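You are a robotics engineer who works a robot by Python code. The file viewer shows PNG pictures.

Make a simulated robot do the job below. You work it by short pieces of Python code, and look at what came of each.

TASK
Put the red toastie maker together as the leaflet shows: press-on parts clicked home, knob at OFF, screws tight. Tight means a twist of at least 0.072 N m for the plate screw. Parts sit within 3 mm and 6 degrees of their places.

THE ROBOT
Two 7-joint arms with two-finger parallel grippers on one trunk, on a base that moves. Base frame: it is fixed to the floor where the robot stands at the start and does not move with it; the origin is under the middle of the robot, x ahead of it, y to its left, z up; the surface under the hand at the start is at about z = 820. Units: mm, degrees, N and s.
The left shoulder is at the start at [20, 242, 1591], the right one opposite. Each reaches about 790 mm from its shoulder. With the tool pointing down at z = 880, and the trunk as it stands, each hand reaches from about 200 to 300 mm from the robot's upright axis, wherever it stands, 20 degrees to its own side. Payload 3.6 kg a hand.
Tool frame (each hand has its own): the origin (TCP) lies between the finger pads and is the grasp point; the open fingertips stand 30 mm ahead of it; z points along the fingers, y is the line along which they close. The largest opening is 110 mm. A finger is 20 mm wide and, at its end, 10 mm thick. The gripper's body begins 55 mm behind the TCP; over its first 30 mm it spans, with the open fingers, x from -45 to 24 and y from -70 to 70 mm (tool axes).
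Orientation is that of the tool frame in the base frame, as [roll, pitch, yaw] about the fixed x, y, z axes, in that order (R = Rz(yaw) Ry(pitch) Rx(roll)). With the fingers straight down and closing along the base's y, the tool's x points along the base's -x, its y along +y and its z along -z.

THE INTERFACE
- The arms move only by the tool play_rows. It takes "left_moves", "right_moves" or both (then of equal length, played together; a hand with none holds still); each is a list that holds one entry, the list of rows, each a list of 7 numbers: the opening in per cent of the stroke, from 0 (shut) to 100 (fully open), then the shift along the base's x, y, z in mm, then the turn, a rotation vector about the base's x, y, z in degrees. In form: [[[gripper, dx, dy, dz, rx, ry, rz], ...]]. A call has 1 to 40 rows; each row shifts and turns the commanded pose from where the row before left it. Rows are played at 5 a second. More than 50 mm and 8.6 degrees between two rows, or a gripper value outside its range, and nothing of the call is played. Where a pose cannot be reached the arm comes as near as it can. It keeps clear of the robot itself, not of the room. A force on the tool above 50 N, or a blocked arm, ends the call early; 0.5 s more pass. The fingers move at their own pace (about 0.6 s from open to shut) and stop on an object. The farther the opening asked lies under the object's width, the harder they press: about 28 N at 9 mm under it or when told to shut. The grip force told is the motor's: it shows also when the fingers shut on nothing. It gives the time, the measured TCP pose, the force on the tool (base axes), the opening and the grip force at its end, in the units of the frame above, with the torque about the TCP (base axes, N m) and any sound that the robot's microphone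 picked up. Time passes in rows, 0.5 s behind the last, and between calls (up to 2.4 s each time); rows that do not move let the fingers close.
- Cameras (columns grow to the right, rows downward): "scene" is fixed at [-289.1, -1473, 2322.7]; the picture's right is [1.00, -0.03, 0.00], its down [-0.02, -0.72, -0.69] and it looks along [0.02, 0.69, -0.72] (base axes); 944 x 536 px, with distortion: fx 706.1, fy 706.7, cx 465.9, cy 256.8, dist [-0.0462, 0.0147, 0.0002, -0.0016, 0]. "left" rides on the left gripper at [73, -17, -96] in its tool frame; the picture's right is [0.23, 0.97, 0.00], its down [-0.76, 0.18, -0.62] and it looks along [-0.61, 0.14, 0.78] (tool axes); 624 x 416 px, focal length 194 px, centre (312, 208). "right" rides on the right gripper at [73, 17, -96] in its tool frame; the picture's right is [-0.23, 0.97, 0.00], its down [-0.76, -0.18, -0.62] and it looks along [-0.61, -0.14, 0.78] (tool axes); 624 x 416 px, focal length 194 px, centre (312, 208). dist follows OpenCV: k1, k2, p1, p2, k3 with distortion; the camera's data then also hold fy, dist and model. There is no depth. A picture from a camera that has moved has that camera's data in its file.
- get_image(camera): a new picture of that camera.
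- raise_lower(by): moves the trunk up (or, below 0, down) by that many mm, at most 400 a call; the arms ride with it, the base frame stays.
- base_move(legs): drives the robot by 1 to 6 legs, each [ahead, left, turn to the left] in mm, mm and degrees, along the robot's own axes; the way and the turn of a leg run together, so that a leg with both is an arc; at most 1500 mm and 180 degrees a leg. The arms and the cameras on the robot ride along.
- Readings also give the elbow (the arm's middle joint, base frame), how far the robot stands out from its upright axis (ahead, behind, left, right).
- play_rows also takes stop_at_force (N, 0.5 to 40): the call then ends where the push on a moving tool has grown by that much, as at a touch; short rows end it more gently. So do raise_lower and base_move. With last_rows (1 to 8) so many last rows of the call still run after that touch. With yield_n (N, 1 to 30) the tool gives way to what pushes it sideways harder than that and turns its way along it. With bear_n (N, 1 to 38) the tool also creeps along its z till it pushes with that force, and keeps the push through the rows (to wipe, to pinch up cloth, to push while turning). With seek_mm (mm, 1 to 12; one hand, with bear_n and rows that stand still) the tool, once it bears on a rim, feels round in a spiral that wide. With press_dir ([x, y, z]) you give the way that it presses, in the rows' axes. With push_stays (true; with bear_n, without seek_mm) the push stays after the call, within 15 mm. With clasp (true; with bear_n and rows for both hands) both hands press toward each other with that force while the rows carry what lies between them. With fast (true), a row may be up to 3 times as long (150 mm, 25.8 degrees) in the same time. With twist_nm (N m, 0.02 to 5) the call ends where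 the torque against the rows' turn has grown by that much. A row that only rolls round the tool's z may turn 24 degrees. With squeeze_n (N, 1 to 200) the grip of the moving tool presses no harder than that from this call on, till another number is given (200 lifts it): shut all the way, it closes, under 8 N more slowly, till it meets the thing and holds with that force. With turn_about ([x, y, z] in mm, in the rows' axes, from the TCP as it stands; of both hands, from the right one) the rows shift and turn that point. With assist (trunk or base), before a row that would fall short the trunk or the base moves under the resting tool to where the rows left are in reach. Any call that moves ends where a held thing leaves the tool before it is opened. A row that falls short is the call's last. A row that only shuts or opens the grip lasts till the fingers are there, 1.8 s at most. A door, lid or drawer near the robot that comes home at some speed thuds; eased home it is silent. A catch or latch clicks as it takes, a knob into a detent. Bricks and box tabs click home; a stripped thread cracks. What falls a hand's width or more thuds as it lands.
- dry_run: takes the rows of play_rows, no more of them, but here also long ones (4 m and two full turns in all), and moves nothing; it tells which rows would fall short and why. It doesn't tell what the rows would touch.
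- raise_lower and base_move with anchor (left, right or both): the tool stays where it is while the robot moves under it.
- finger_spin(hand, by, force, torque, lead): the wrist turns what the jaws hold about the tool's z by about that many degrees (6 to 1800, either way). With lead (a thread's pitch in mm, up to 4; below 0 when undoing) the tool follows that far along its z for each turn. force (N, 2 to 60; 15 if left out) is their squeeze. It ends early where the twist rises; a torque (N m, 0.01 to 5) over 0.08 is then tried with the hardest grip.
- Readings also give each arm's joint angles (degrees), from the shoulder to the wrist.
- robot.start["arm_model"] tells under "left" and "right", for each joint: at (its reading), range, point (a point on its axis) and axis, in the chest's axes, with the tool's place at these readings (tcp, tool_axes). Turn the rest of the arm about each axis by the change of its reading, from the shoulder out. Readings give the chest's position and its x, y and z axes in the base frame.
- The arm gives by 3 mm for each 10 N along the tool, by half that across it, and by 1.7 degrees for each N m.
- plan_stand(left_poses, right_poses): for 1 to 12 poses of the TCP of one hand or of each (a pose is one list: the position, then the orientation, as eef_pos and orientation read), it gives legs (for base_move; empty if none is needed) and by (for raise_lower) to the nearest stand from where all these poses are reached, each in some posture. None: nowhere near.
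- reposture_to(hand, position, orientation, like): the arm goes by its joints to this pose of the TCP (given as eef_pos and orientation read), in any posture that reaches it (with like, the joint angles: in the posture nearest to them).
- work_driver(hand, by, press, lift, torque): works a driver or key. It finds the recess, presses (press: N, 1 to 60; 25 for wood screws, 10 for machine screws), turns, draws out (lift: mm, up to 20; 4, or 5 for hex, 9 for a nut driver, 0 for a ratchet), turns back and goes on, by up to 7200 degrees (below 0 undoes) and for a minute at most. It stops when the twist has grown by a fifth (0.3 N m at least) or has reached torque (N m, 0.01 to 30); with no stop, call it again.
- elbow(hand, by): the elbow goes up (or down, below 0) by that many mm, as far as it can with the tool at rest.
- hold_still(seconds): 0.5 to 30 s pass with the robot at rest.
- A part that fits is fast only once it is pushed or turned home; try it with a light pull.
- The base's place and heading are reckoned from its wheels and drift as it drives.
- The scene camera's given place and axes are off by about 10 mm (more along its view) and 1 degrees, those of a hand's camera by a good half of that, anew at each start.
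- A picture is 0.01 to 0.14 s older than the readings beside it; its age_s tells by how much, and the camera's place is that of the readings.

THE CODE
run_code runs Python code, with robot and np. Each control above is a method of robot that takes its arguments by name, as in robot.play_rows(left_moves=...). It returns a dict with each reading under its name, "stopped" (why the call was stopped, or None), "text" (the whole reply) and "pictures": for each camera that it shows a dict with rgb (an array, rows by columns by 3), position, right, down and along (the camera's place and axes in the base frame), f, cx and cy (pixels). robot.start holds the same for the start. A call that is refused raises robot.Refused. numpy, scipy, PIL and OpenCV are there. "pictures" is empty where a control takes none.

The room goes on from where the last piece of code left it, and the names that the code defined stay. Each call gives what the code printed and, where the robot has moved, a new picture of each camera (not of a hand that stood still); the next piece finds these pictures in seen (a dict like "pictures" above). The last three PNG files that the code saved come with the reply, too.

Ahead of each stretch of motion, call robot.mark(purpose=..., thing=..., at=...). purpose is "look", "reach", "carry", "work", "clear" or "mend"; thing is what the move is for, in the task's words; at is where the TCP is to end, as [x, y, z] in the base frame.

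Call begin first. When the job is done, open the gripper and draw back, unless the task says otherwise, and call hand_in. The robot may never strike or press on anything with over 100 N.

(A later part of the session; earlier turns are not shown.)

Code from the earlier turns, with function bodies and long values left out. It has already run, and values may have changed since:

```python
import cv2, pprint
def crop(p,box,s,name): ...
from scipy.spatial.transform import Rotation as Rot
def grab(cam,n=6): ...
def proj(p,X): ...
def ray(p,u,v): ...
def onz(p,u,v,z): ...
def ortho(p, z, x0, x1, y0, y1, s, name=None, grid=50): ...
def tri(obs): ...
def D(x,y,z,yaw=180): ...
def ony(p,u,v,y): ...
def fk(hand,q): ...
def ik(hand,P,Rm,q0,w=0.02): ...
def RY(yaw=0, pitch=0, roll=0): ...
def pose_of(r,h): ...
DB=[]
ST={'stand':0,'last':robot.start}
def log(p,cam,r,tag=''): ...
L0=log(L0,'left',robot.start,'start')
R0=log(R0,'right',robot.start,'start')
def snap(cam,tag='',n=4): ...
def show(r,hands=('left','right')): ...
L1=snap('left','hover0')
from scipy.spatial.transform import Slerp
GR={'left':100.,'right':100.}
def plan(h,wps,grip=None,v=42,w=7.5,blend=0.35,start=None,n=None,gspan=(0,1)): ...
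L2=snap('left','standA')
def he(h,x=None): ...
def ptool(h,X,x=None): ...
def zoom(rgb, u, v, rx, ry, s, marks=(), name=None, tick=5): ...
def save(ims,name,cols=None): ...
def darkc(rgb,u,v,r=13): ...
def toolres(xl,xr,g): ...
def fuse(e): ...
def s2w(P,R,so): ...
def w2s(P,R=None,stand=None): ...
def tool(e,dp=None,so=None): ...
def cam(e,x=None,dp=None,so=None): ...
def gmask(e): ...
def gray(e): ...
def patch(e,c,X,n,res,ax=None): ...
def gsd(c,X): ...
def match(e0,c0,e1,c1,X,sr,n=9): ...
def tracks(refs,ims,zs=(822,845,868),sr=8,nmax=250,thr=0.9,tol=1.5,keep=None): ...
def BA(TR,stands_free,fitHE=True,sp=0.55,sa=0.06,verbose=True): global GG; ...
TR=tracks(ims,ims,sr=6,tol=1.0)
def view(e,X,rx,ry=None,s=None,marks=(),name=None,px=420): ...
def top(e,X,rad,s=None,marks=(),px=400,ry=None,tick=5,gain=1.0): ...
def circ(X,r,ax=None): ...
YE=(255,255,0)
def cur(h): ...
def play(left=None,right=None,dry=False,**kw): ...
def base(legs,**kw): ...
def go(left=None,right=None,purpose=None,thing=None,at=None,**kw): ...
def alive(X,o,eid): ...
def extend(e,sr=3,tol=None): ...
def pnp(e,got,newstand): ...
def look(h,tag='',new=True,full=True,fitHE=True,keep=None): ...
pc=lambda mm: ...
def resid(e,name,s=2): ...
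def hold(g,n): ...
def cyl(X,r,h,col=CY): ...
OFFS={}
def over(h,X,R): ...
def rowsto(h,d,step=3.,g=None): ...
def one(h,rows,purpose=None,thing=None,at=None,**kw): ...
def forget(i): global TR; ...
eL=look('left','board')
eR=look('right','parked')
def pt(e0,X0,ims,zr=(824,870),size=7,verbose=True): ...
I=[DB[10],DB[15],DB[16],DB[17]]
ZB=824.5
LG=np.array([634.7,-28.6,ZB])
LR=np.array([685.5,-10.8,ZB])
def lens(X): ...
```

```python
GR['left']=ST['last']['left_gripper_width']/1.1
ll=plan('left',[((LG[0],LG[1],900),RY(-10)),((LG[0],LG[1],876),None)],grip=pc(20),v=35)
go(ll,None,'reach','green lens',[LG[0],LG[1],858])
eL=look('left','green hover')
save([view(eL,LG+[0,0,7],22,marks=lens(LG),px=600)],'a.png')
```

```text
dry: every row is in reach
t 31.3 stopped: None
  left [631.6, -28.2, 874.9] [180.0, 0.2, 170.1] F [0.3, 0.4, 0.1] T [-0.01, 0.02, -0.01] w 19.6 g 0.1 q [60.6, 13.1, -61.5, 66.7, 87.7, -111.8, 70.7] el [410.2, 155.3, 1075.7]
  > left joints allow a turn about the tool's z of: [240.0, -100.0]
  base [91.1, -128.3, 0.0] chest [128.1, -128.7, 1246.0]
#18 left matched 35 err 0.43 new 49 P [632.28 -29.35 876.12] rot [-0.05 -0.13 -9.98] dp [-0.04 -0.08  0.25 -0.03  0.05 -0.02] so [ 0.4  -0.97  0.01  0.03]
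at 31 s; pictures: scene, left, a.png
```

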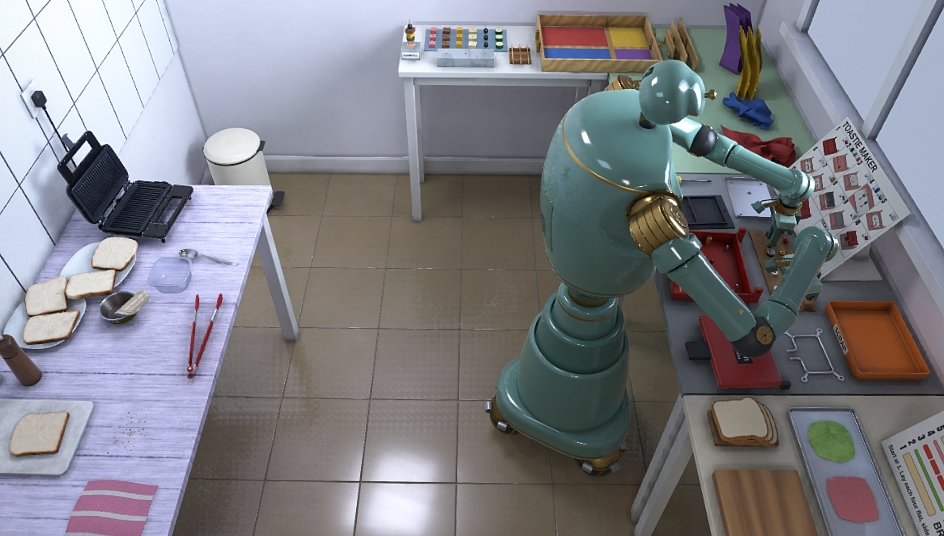

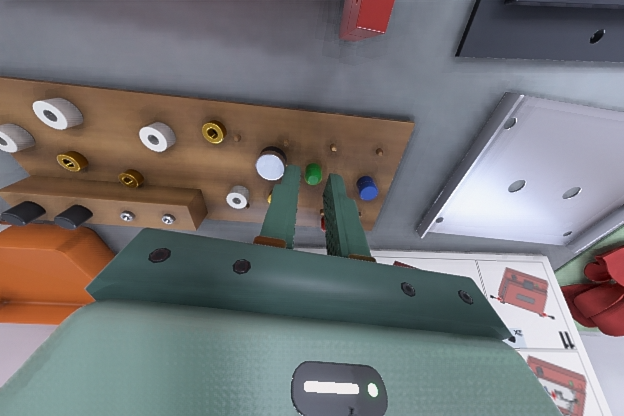

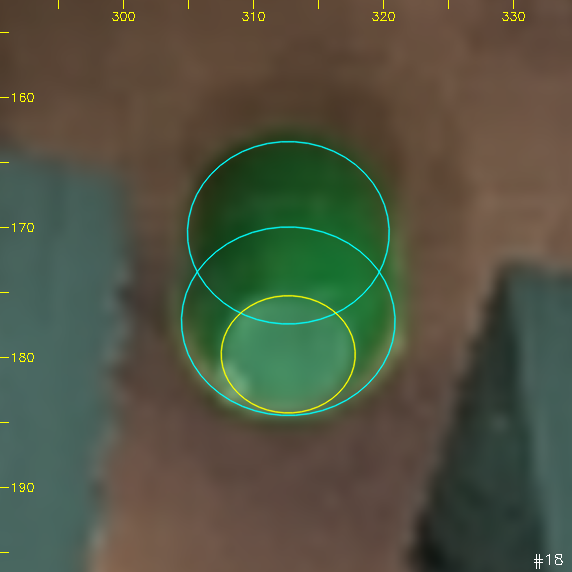

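```python
def grasp(h,X,z,thing,R=None,close=0,**kw):
    rows=plan(h,[((X[0],X[1],z+0.45*(cur(h)[0][2]-z)),R),((X[0],X[1],z),None)],v=9,w=6)+hold(close,1)
    r=one(h,rows,'reach',thing,[X[0],X[1],z],**kw)
    e=look(h,thing+' gripped',new=False); P,Rm=tool(e)
    o=Rm.T@(np.array(X,float)-P); print('offset',o.round(2)); o[1]=0; OFFS[h]=o
    return e
def held(h,e=None):
    P,R=tool(e) if e is not None else cur(h); return P+R@OFFS[h]
eL=grasp('left',LG,858,'green lens')
def lens(X): return cyl(X,7,11.5)+[(circ(X+[0,0,15.5],4),YE)]
PG=np.array([344.7,-52.6,853.8]); PR=np.array([348.3,-12.5,853.8])
save([view(eL,LG+[0,0,7],22,marks=lens(held('left')),px=500)]+[view(e,PG+[0,0,3],16,marks=cyl(PG,2,7)+[(circ(PG,10.5),YE)],px=500) for e in (L1,L2,DB[13])],'a.png')
```

```text
dry: every row is in reach
t 33.0 stopped: None
  left [635.0, -28.8, 858.9] [179.9, 0.2, 169.8] F [0.3, 0.4, 0.3] T [0.0, 0.03, 0.03] w 12.7 g 28.0 q [59.7, 11.8, -61.7, 62.8, 84.6, -108.0, 66.9] el [405.9, 149.2, 1071.7]
  > left joints allow a turn about the tool's z of: [240.0, -100.0]
  base [91.1, -128.3, 0.0] chest [128.1, -128.7, 1246.0]
#19 left matched 57 err 0.25 new 0 P [635.8  -28.31 858.15] rot [  0.01  -0.18 -10.02] dp [-0.02  0.2  -0.46 -0.09  0.02  0.1 ] so [ 0.36 -1.   -0.02  0.07]
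offset [ 1.14 -0.49 33.65]
at 33 s; pictures: scene, left, a.png
```

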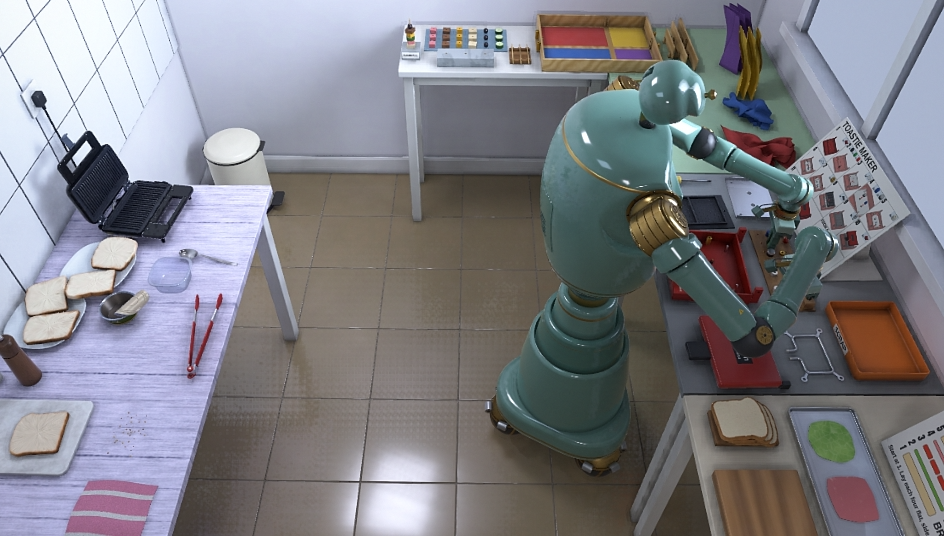

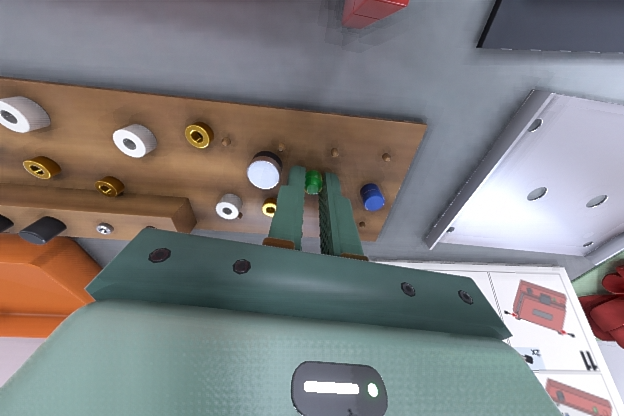

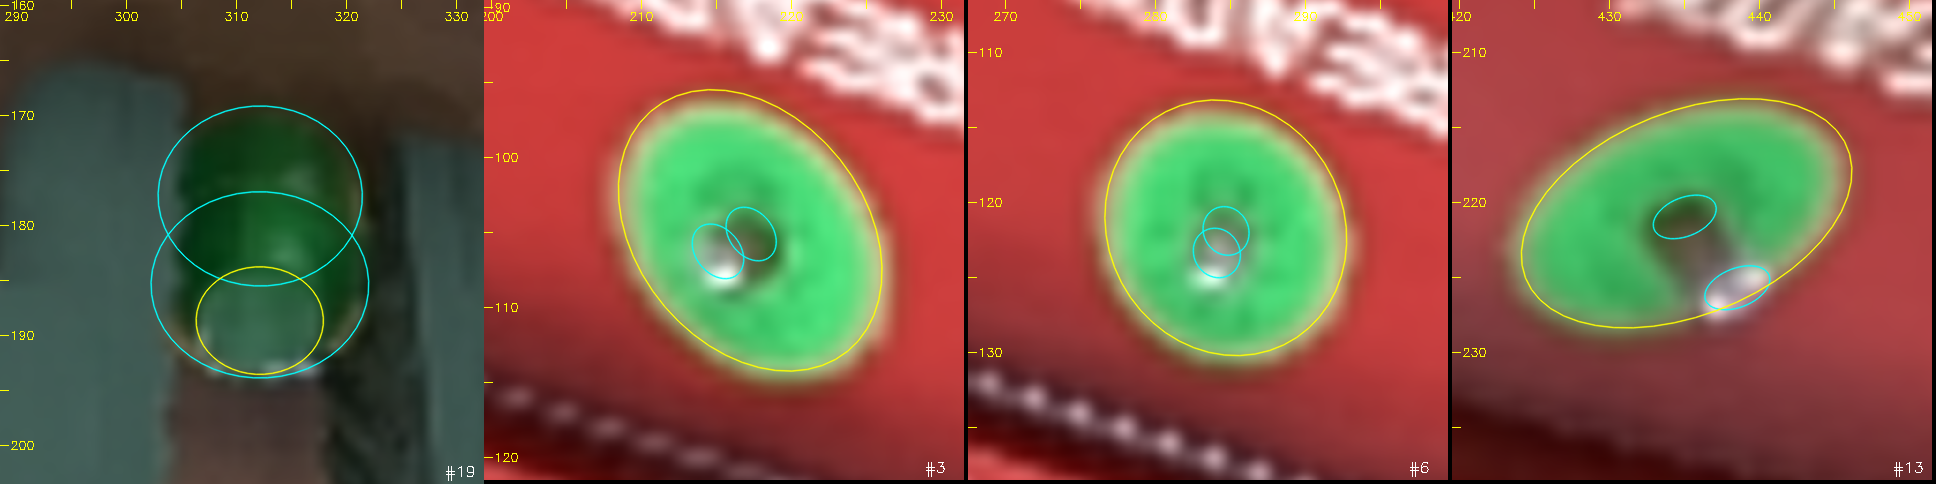

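```python
PG=np.array([345.3,-52.6,853.8])
def carry(h,X,R,thing,zc=955,hover=15,v=42,via=None,other=None):
    P,R0_=cur(h); T=over(h,np.array(X)+[0,0,hover],R)
    w=[((P[0],P[1],max(P[2],zc-25)),R0_)] if P[2]<zc-30 else []
    d=T[:2]-P[:2]; L=np.linalg.norm(d); u=d/L
    if via is None:
        w+=[((*(P[:2]+u*min(45,L*.3)),zc),Slerp([0,1],Rot.from_matrix([R0_,R]))(0.2).as_matrix()),((*(T[:2]-u*min(30,L*.2)),max(zc,T[2]+15)),R)]
    else: w+=via
    w+=[(T+[0,0,12],R),(T,R)]
    rows=plan(h,w,v=v)+hold(GR[h],1)
    a={h:rows}
    if other is not None: a['left' if h=='right' else 'right']=other
    go(a.get('left'),a.get('right'),'carry',thing,T)
    e=look(h,thing+' over'); print('held at',held(h).round(2),'to go',(np.array(X)-held(h)).round(2)); return e
eL=carry('left',PG,RY(-15),'green lens',hover=19)
save([view(eL,PG+[0,0,12],28,marks=cyl(PG,2.5,7)+[(circ(PG,10.7),YE)]+lens(held('left')),px=700)],'a.png')
```

```text
dry: left hand would fall short: row 10 (row 10: the arm would meet the robot's body; short by 9.0 mm and 0.0 degrees; another posture of the arm reaches the last pose; with assist the robot looks for a place from which the rows are in reach)
Traceback (most recent call last):
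  File "code33", line 16, in <module>
    eL=carry('left',PG,RY(-15),'green lens',hover=19)
  File "code33", line 14, in carry
    go(a.get('left'),a.get('right'),'carry',thing,T)
    ~~^^^^^^^^^^^^^^^^^^^^^^^^^^^^^^^^^^^^^^^^^^^^^^
  File "code19", line 20, in go
    if 'every row' not in r['text']: raise RuntimeError('not in reach')
                                     ^^^^^^^^^^^^^^^^^^^^^^^^^^^^^^^^^^
RuntimeError: not in reach
at 33 s; pictures: scene
```

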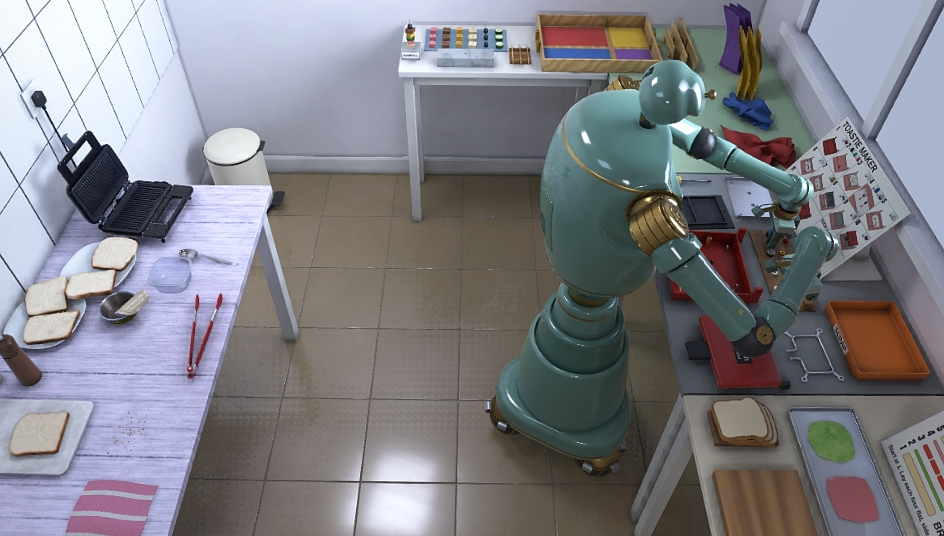

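```python
eL=carry('left',PG,RY(-25),'green lens',hover=19,via=[((595,-36,952),RY(-12)),((510,-45,950),RY(-17)),((385,-52,922),RY(-25))])
save([view(eL,PG+[0,0,12],28,marks=cyl(PG,2.5,7)+[(circ(PG,10.7),YE)]+lens(held('left')),px=700)],'a.png')
```

```text
dry: every row is in reach
t 35.6 stopped: None
  left [346.6, -50.6, 907.4] [-179.9, -0.3, 155.1] F [0.8, 0.1, -0.3] T [-0.02, 0.01, -0.03] w 12.7 g 27.6 q [52.7, 28.3, -83.4, 132.7, 99.1, -130.1, 119.7] el [362.9, 231.5, 1048.5]
  > left joints allow a turn about the tool's z of: [300.0, -10.0]
  base [91.1, -128.3, 0.0] chest [128.3, -128.6, 1245.8]
#20 left matched 103 err 0.45 new 37 P [347.59 -51.11 907.91] rot [ -0.15   0.27 -25.01] dp [-0.02  0.65  0.23 -0.09  0.01 -0.04] so [ 0.63 -0.69  0.27  0.03]
held at [346.38 -50.64 874.26] to go [ -1.08  -1.96 -20.46]
at 36 s; pictures: scene, left, a.png
```

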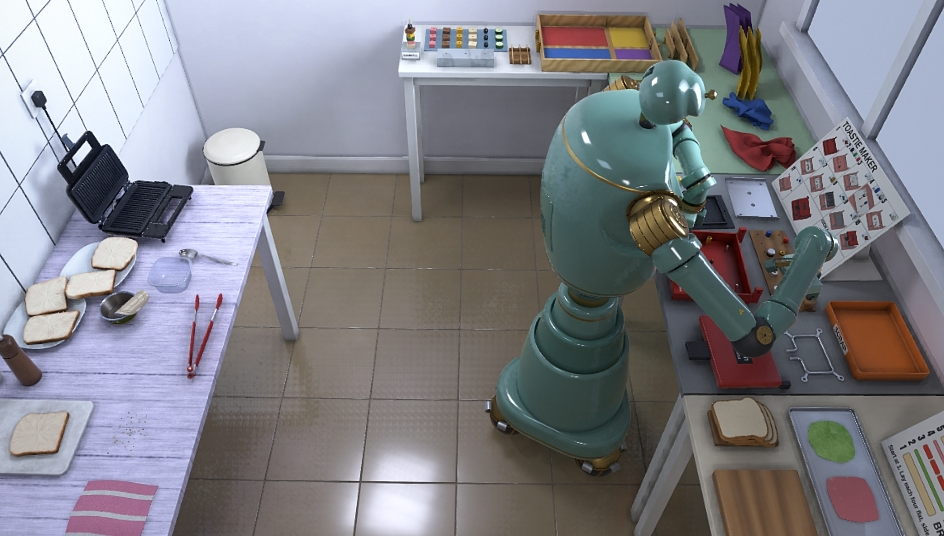

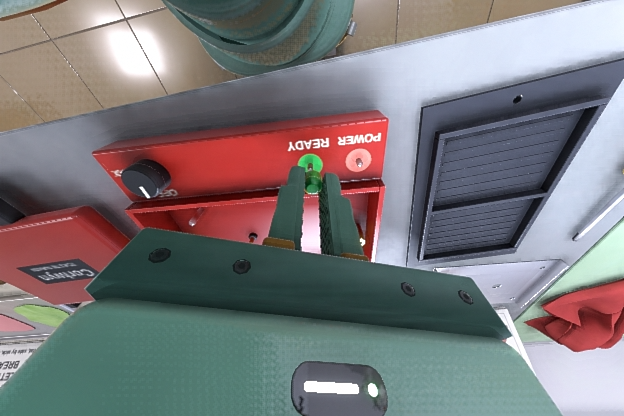

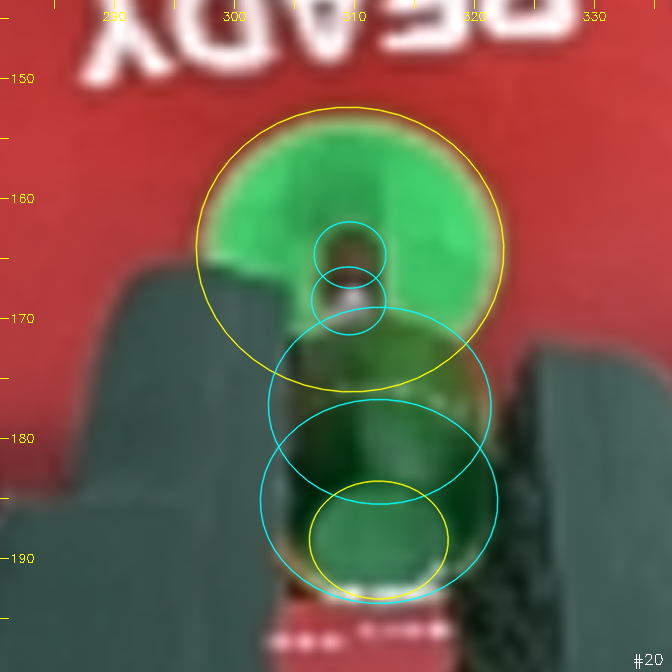

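```python
def press(h,X,thing,clear=10,F=6,over_=3.0,step=2.5):
    X=np.array(X,float); d=X-held(h); z1=min(0,d[2]+clear)
    rows=rowsto(h,[d[0],d[1],z1],5)+rowsto(h,[0,0,d[2]-z1-over_],step)
    r=one(h,rows,'work',thing,cur(h)[0]+d,stop_at_force=F)
    print('seat error',(held(h)-X).round(1)); return r
def pull(h,thing,d=(0,0,0.8)):
    r=one(h,rowsto(h,d,1.0)+hold(GR[h],3),'work',thing,cur(h)[0]+d,quiet=True,nodry=True)
    print('pull',r[h+'_mean force'],r[h+'_eef_pos'],[l for l in r['text'].split('\n') if 'heard' in l]); return r
r=press('left',PG,'green lens')
if 'snap' in r['text']: pull('left','green lens')
```

```text
dry: every row is in reach
t 38.1 stopped: stopped in row 9 (left hand): the force on the tool changed by as much as was asked; the commanded pose now lies on the row's line, as far along as the tool got
  left [345.9, -53.3, 886.2] [-179.8, -0.3, 155.1] F [-1.4, 1.4, 0.0] T [0.03, 0.04, 0.02] w 12.7 g 27.9 q [49.0, 28.2, -83.5, 129.9, 93.5, -127.9, 115.4] el [345.9, 232.1, 1032.0]
  > left joints allow a turn about the tool's z of: [290.0, -50.0]
  > heard: snap
  > stopped in row 9 (left hand): the force on the tool changed by as much as was asked; the commanded pose now lies on the row's line, as far along as the tool got
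  base [91.0, -128.3, 0.0] chest [127.8, -128.5, 1245.8]
seat error [-0. -1. -1.]
pull [-0.96, 1.96, -4.32] [346.0, -53.8, 886.5] []
at 39 s; pictures: scene, left
```

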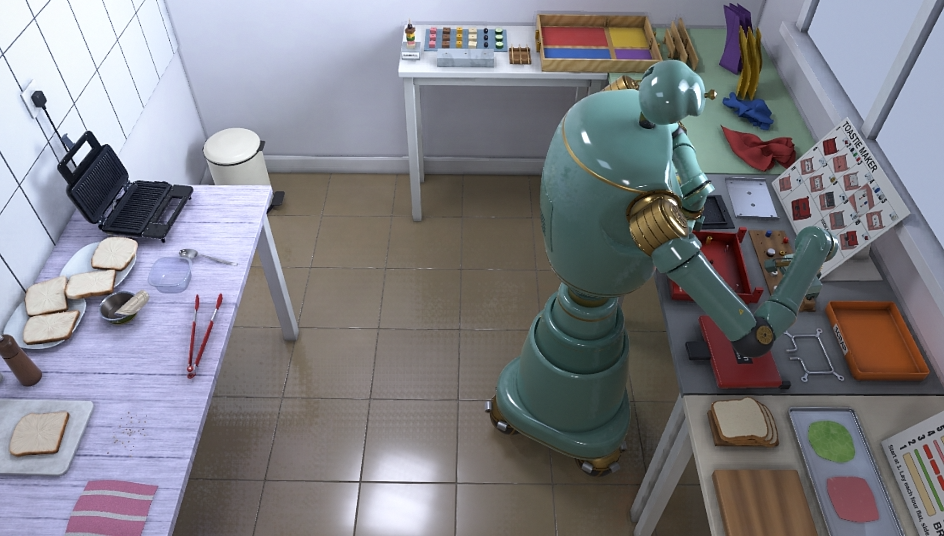

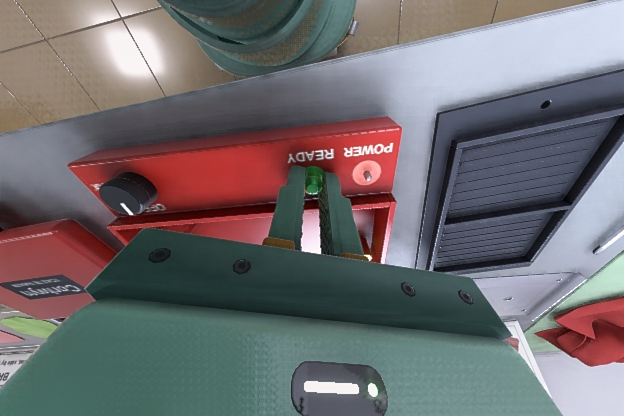

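```python
def leave(h,g,wps,thing,thing2=None,v=42,g2=None,other=None):
    """open, then flow along the waypoints"""
    robot.mark(purpose='clear',thing=thing,at=[float(round(a,1)) for a in cur(h)[0]])
    g0=GR[h]; GR[h]=pc(g); rows=plan(h,wps,v=v,grip=None if g2 is None else pc(g2),gspan=(0.25,0.8)); GR[h]=g0
    a={h:hold(pc(g),1)+rows}; o='left' if h=='right' else 'right'
    if other is not None: a[o]=other
    r=play(a.get('left'),a.get('right'),dry=True)
    if 'every row' not in r['text']: raise RuntimeError('not in reach')
    one(h,hold(pc(g),1),quiet=True,nodry=True)
    a[h]=rows
    go(a.get('left'),a.get('right'),'reach' if thing2 else 'clear',thing2 or thing,wps[-1][0],nodry=True)
    return look(h,'before '+str(thing2))
LR=np.array([689,-11.3,ZB]); P,R=cur('left')
eL=leave('left',19.5,[(P+[2,0,30],None),((400,-50,928),RY(-22)),((510,-45,950),RY(-18)),((600,-35,948),RY(-15)),((LR[0],LR[1],900),RY(-15)),((LR[0]+1,LR[1],876),None)],'green lens','red lens')
def lens(X): return cyl(X,6.6,11.5)+[(circ(X+[0,0,15.5],4),YE)]
save([view(eL,LR+[0,0,7],22,marks=lens(LR),px=500),view(DB[17],LR+[0,0,7],14,marks=lens(LR),px=500)],'a.png')
```

```text
dry: every row is in reach
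t 42.8 stopped: None
  left [689.7, -9.2, 877.3] [179.8, 0.0, 164.7] F [-0.9, -0.3, -0.6] T [0.03, -0.01, -0.02] w 19.8 g 0.0 q [67.3, 5.0, -58.5, 41.8, 83.0, -103.9, 47.5] el [431.3, 114.8, 1104.2]
  > left joints allow a turn about the tool's z of: [220.0, -120.0]
  base [91.1, -128.3, 0.0] chest [128.1, -128.6, 1245.7]
#21 left matched 26 err 0.42 new 50 P [689.29 -10.65 877.94] rot [  0.13   0.04 -15.19] dp [-0.6  -0.35  0.27 -0.09  0.04  0.08] so [ 0.62 -0.86  0.26  0.04]
at 43 s; pictures: scene, left, a.png
```

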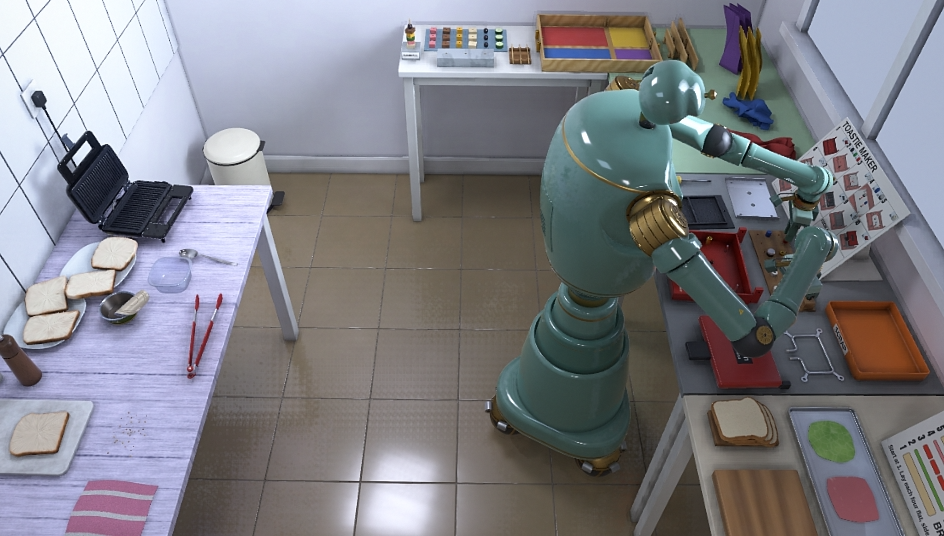

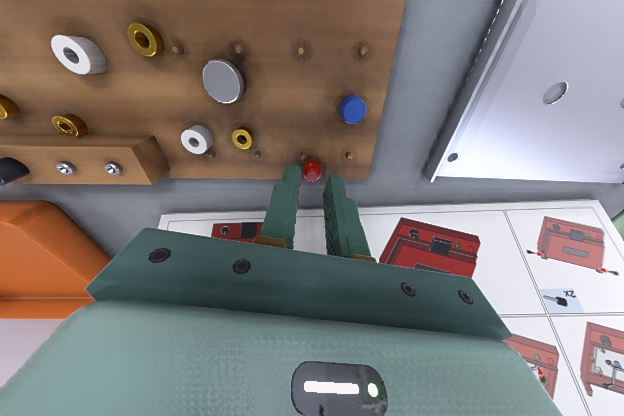

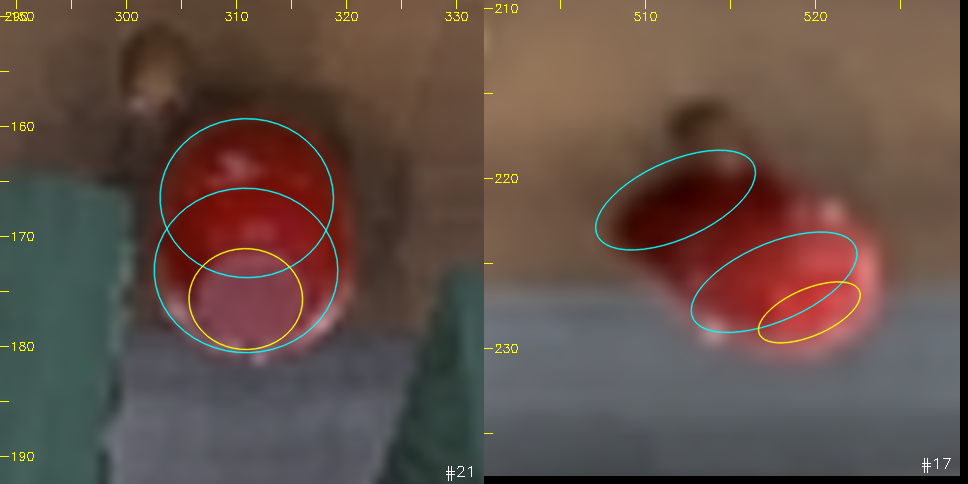

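```python
c=cam(eL); print(onz(c,302.7,153.7,ZB), onz(c,302.7,156.5,829.5))
LR=np.array([689.2,-10.8,ZB])
eL=grasp('left',LR,859.5,'red lens',R=RY(-3))
save([view(eL,LR+[0,0,7],22,marks=lens(held('left')),px=500)]+[view(e,PR+[0,0,3],16,marks=cyl(PR,2.5,7)+[(circ(PR,10.5),YE)],px=500) for e in (DB[20],DB[13])],'a.png')
```

```text
[677.44010626 -17.49303927 824.5       ] [677.63855039 -17.31596254 829.5       ]
dry: every row is in reach
t 44.6 stopped: None
  left [690.7, -11.9, 857.3] [179.7, 0.0, 177.1] F [-0.1, 0.3, 0.0] T [0.0, -0.02, 0.01] w 12.7 g 28.0 q [66.9, 2.4, -58.4, 35.6, 79.8, -98.8, 55.1] el [427.6, 98.6, 1104.6]
  > left joints allow a turn about the tool's z of: [220.0, -120.0]
  base [91.1, -128.3, 0.0] chest [128.2, -128.7, 1245.6]
#22 left matched 44 err 0.39 new 0 P [690.71 -12.61 857.29] rot [ 0.31 -0.02 -2.97] dp [-0.18 -0.42  0.03 -0.01 -0.   -0.06] so [ 0.62 -0.9   0.25  0.03]
offset [ 1.62  1.55 32.8 ]
at 45 s; pictures: scene, left, a.png
```

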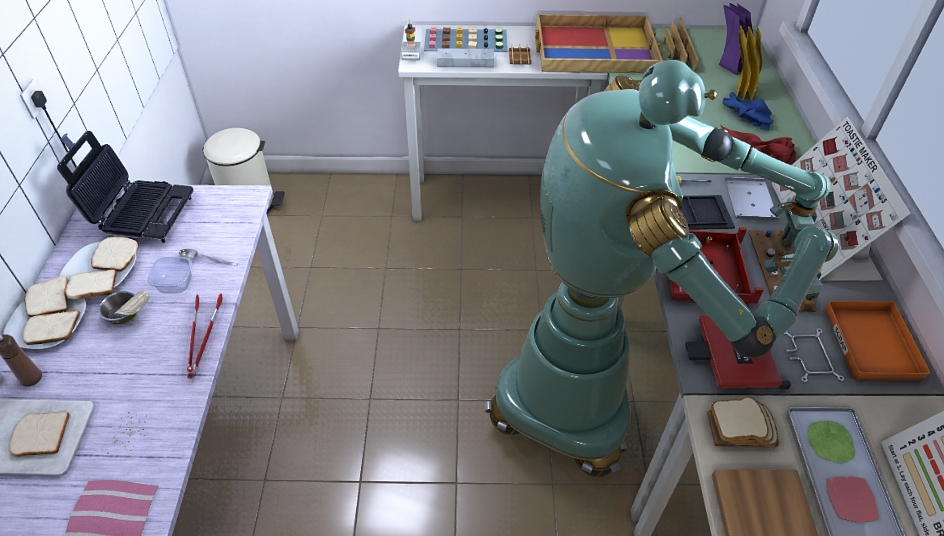

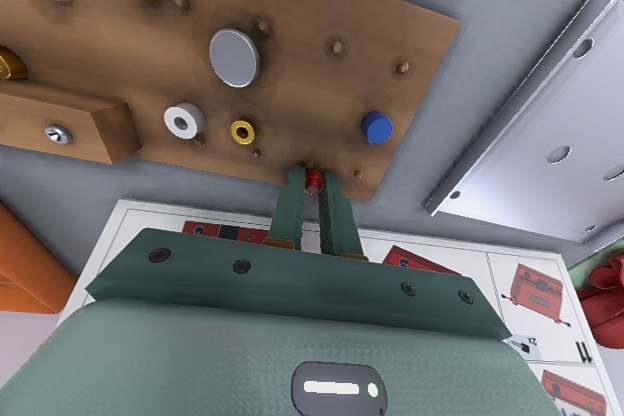

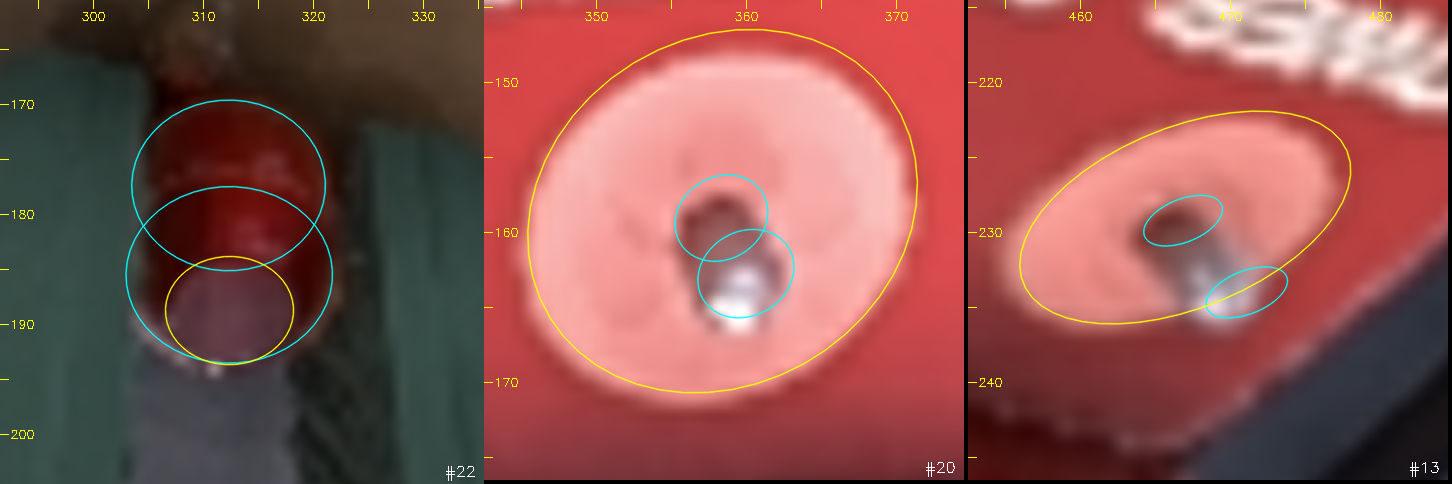

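```python
PR=np.array([349.1,-12.9,853.8]); OFFS['left'][0]-=0.2
eL=carry('left',PR,RY(-20),'red lens',hover=19,via=[((610,-12,955),RY(-8)),((510,-12,953),RY(-14)),((388,-13,922),RY(-20))])
save([view(eL,PR+[0,0,12],28,marks=cyl(PR,2.5,7)+[(circ(PR,10.3),YE)]+lens(held('left')),px=600)],'a.png')
```

```text
dry: every row is in reach
t 47.4 stopped: None
  left [347.7, -12.3, 905.9] [-179.8, 0.1, 160.2] F [-0.8, -0.2, 0.5] T [-0.02, -0.01, 0.02] w 12.7 g 28.0 q [46.4, 36.0, -76.8, 136.5, 97.2, -131.3, 118.4] el [327.5, 272.0, 1042.6]
  > left joints allow a turn about the tool's z of: [300.0, -50.0]
  base [91.1, -128.3, 0.0] chest [128.3, -128.6, 1245.7]
#23 left matched 119 err 0.28 new 30 P [350.21 -11.78 905.48] rot [ -0.26  -0.16 -20.04] dp [ 0.93  0.67 -0.65 -0.07 -0.03 -0.11] so [ 0.88 -0.62  0.04 -0.01]
held at [348.91 -11.47 872.67] to go [  0.19  -1.43 -18.87]
at 47 s; pictures: scene, left, a.png
```

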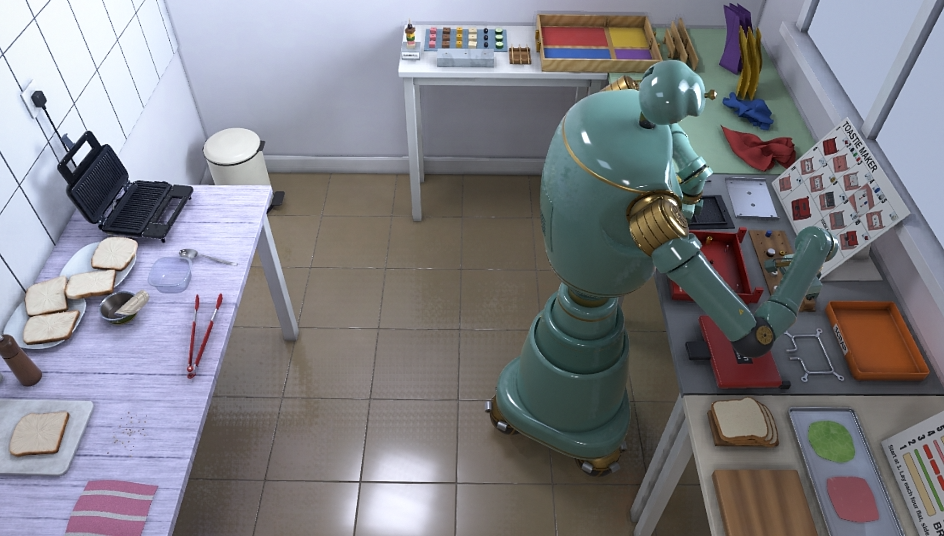

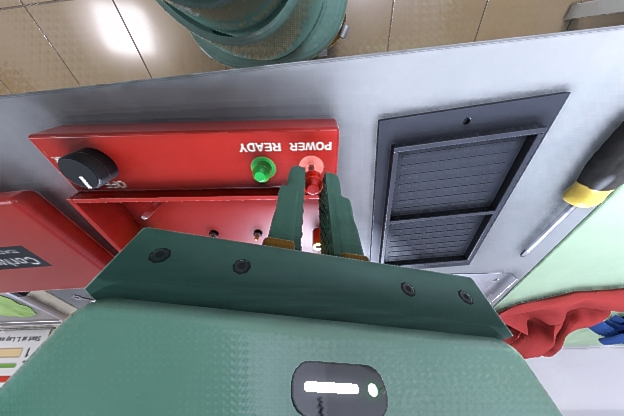

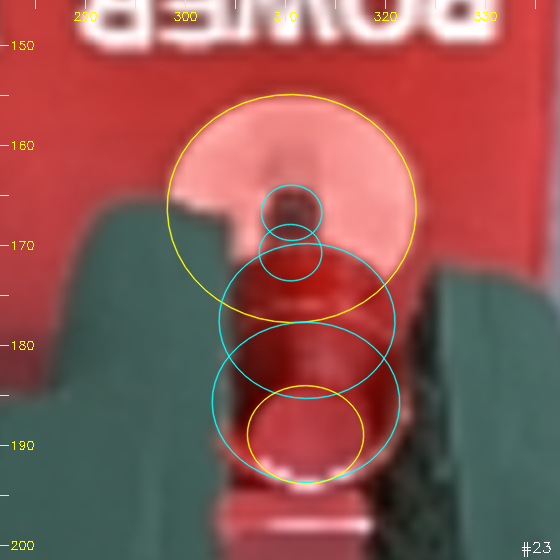

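```python
r=press('left',PR,'red lens')
if 'snap' in r['text']: pull('left','red lens',(0,0,0.6))
I=[L0,DB[10],DB[16],DB[18],DB[19],DB[21]]
save([top(e,[640,185,822],85,ry=115,px=800,tick=10) for e in (L0,DB[10],DB[16],DB[18])],'a.png',2)
```

```text
dry: every row is in reach
t 49.2 stopped: stopped in row 7 (left hand): the force on the tool changed by as much as was asked; the commanded pose now lies on the row's line, as far along as the tool got
  left [347.9, -13.0, 892.0] [-179.8, 0.2, 160.2] F [0.5, 0.7, 0.1] T [0.0, -0.01, -0.05] w 12.7 g 28.3 q [43.9, 36.0, -76.7, 134.9, 93.2, -129.5, 115.3] el [320.4, 269.2, 1035.5]
  > left joints allow a turn about the tool's z of: [290.0, -50.0]
  > stopped in row 7 (left hand): the force on the tool changed by as much as was asked; the commanded pose now lies on the row's line, as far along as the tool got
  base [91.1, -128.3, 0.0] chest [127.9, -128.7, 1245.7]
seat error [-1.6 -0.4  5.4]
at 49 s; pictures: scene, left, a.png
```

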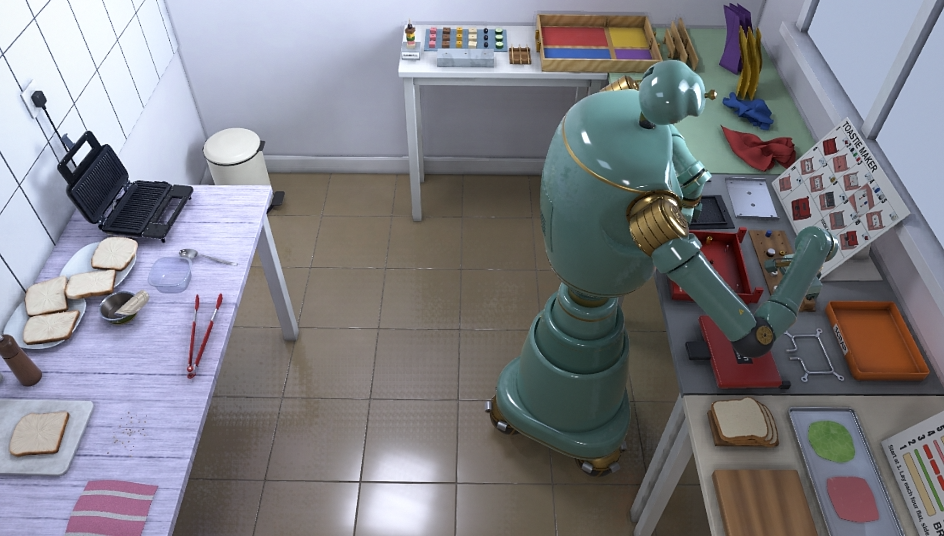

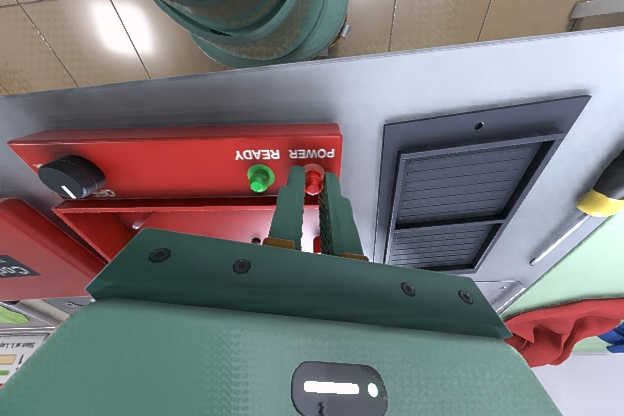

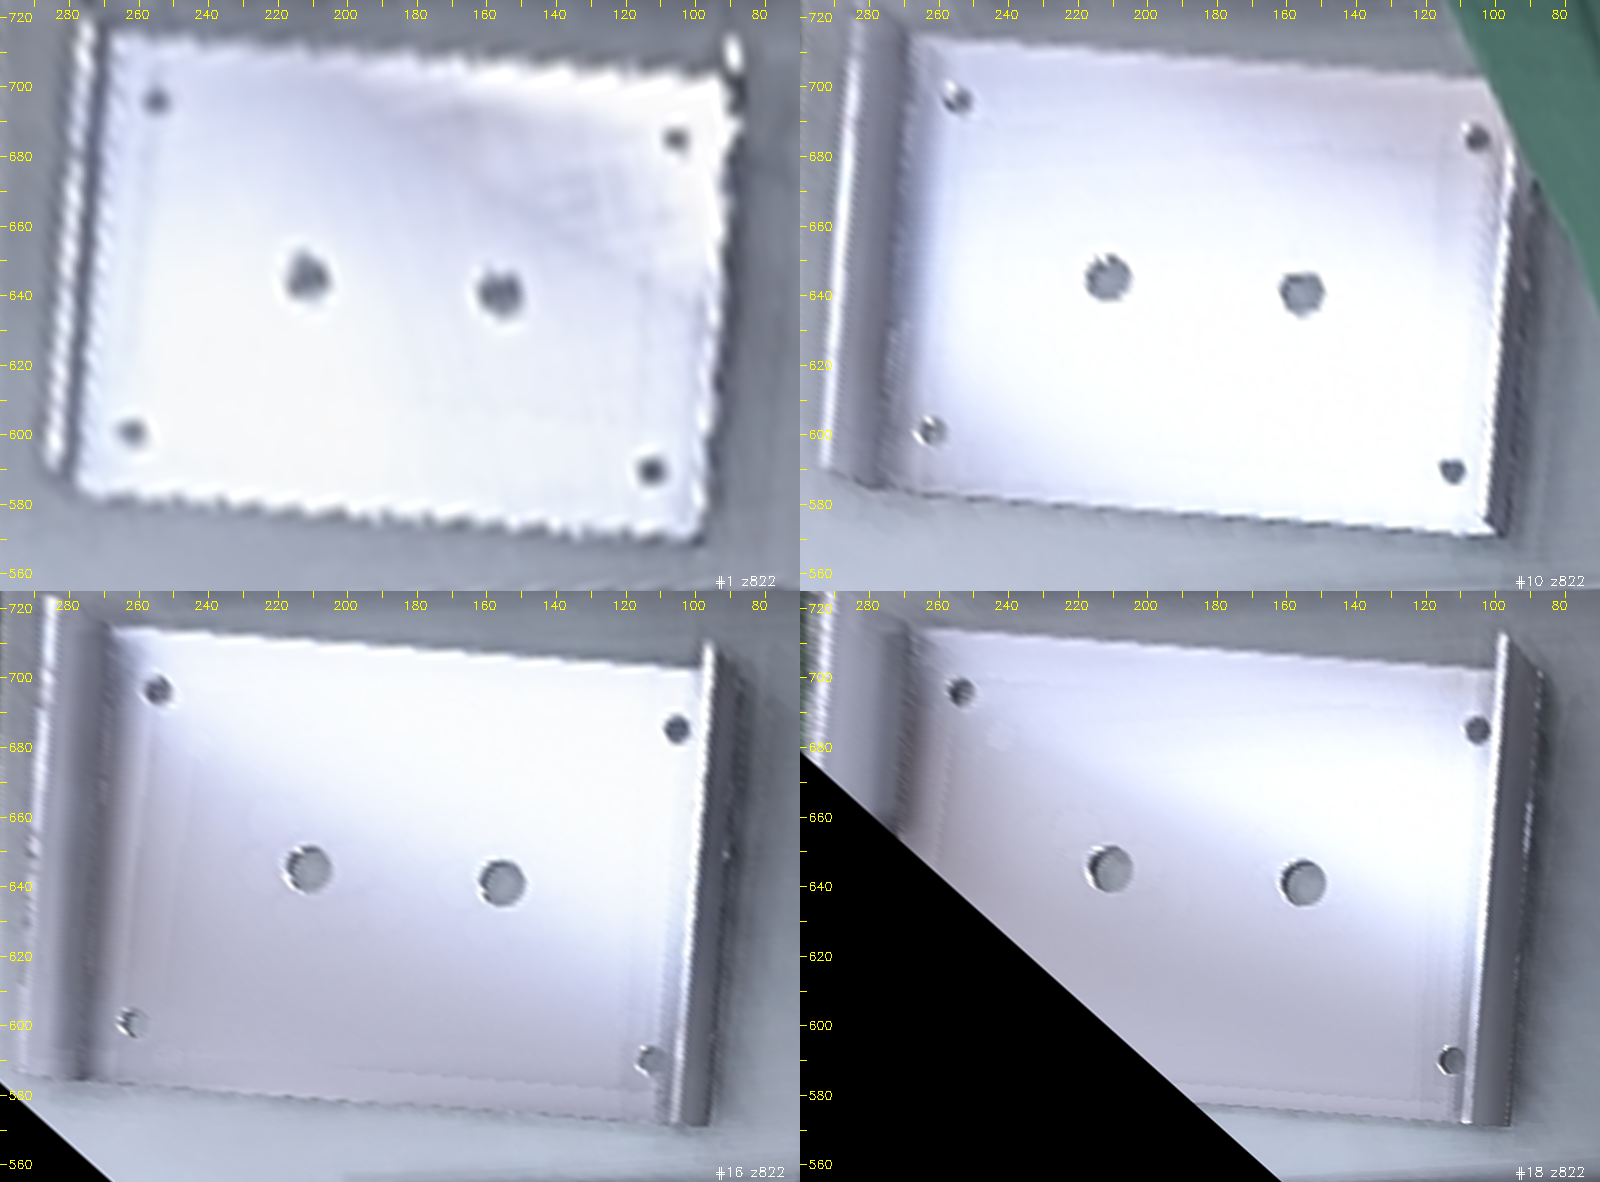

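```python
eL=look('left','red lens touch',new=False); print((held('left')-PR).round(2))
save([view(eL,PR+[0,0,12],22,marks=cyl(PR,2.5,7)+[(circ(PR,10.3),YE)]+lens(held('left')),px=600),view(eL,PR+[0,0,12],22,px=600)],'a.png')
```

```text
#24 left matched 122 err 0.23 new 0 P [349.92 -12.7  891.51] rot [ -0.27  -0.2  -20.03] dp [ 0.48  0.46 -0.35 -0.07  0.02 -0.11] so [ 0.98 -0.5  -0.04 -0.04]
[-0.46  0.51  4.91]
at 49 s; pictures: a.png
```

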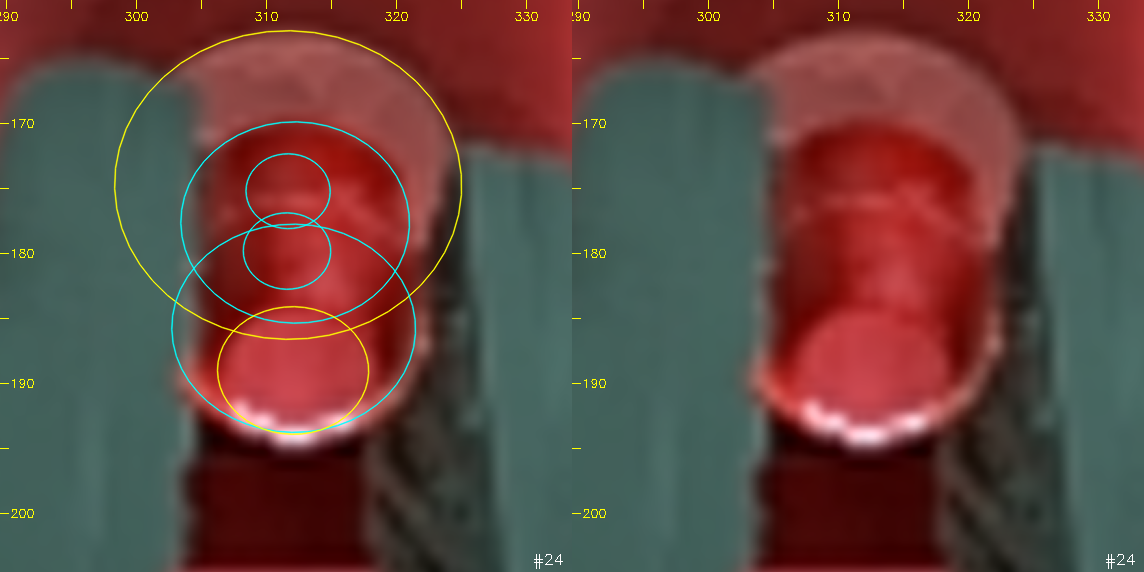

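```python
OFFS['left'][1]=0.3
r=press('left',PR,'red lens',clear=4.9,F=9,step=2)
if 'snap' in r['text']: pull('left','red lens',(0,0,0.6))
```

```text
dry: every row is in reach
t 50.8 stopped: None
  left [348.5, -13.0, 884.5] [179.9, 0.2, 160.2] F [2.6, -1.5, 3.9] T [0.0, -0.08, -0.02] w 13.2 g 28.3 q [42.7, 35.8, -76.6, 133.7, 91.1, -128.6, 113.6] el [316.6, 272.2, 1027.7]
  > left joints allow a turn about the tool's z of: [280.0, -60.0]
  > heard: snap
  base [91.1, -128.2, 0.0] chest [128.1, -128.6, 1245.8]
seat error [-0.7  0.2 -2.1]
pull [1.51, 2.8, 2.68] [348.6, -13.2, 884.5] []
at 52 s; pictures: scene, left
```

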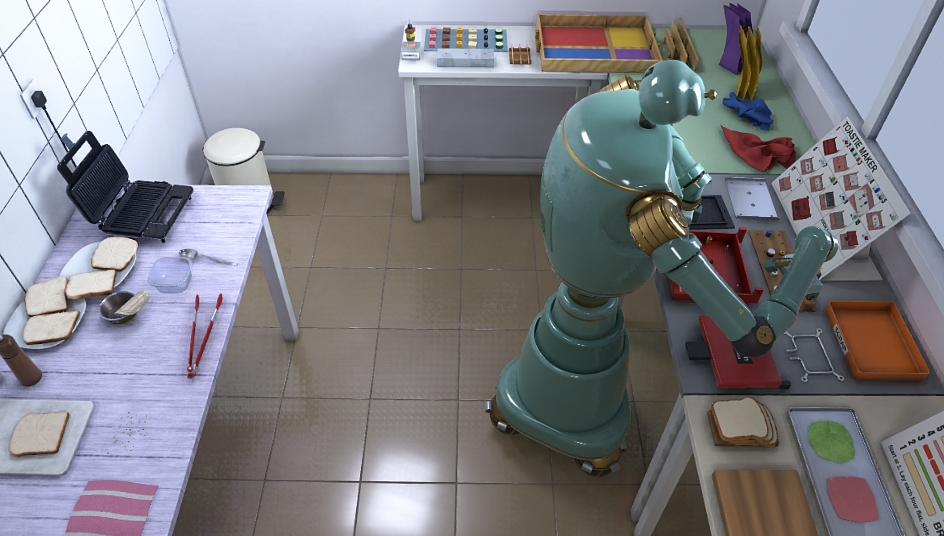

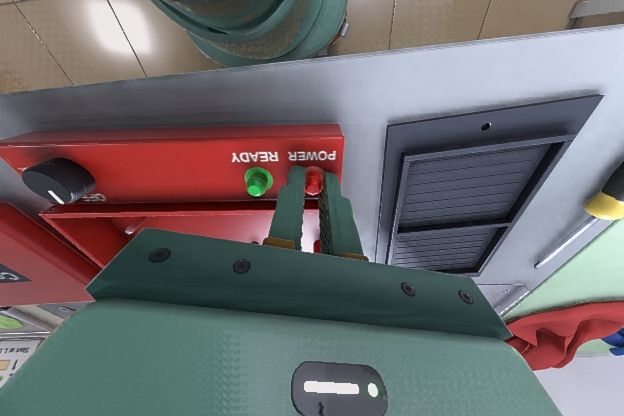

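```python
pull('left','red lens',(0,0,1.4))
save([top(DB[10],[455,-118,854],95,ry=135,px=1000,tick=5),top(DB[15],[455,-118,854],95,ry=135,px=1000,tick=5)],'a.png',2)
save([top(L2,[455,-118,854],95,ry=135,px=1000,tick=5),top(R0,[455,-118,854],95,ry=135,px=1000,tick=5)],'b.png',2)
```

```text
pull [-0.26, 1.23, -4.11] [348.3, -14.9, 884.9] []
at 53 s; pictures: scene, a.png, b.png
```

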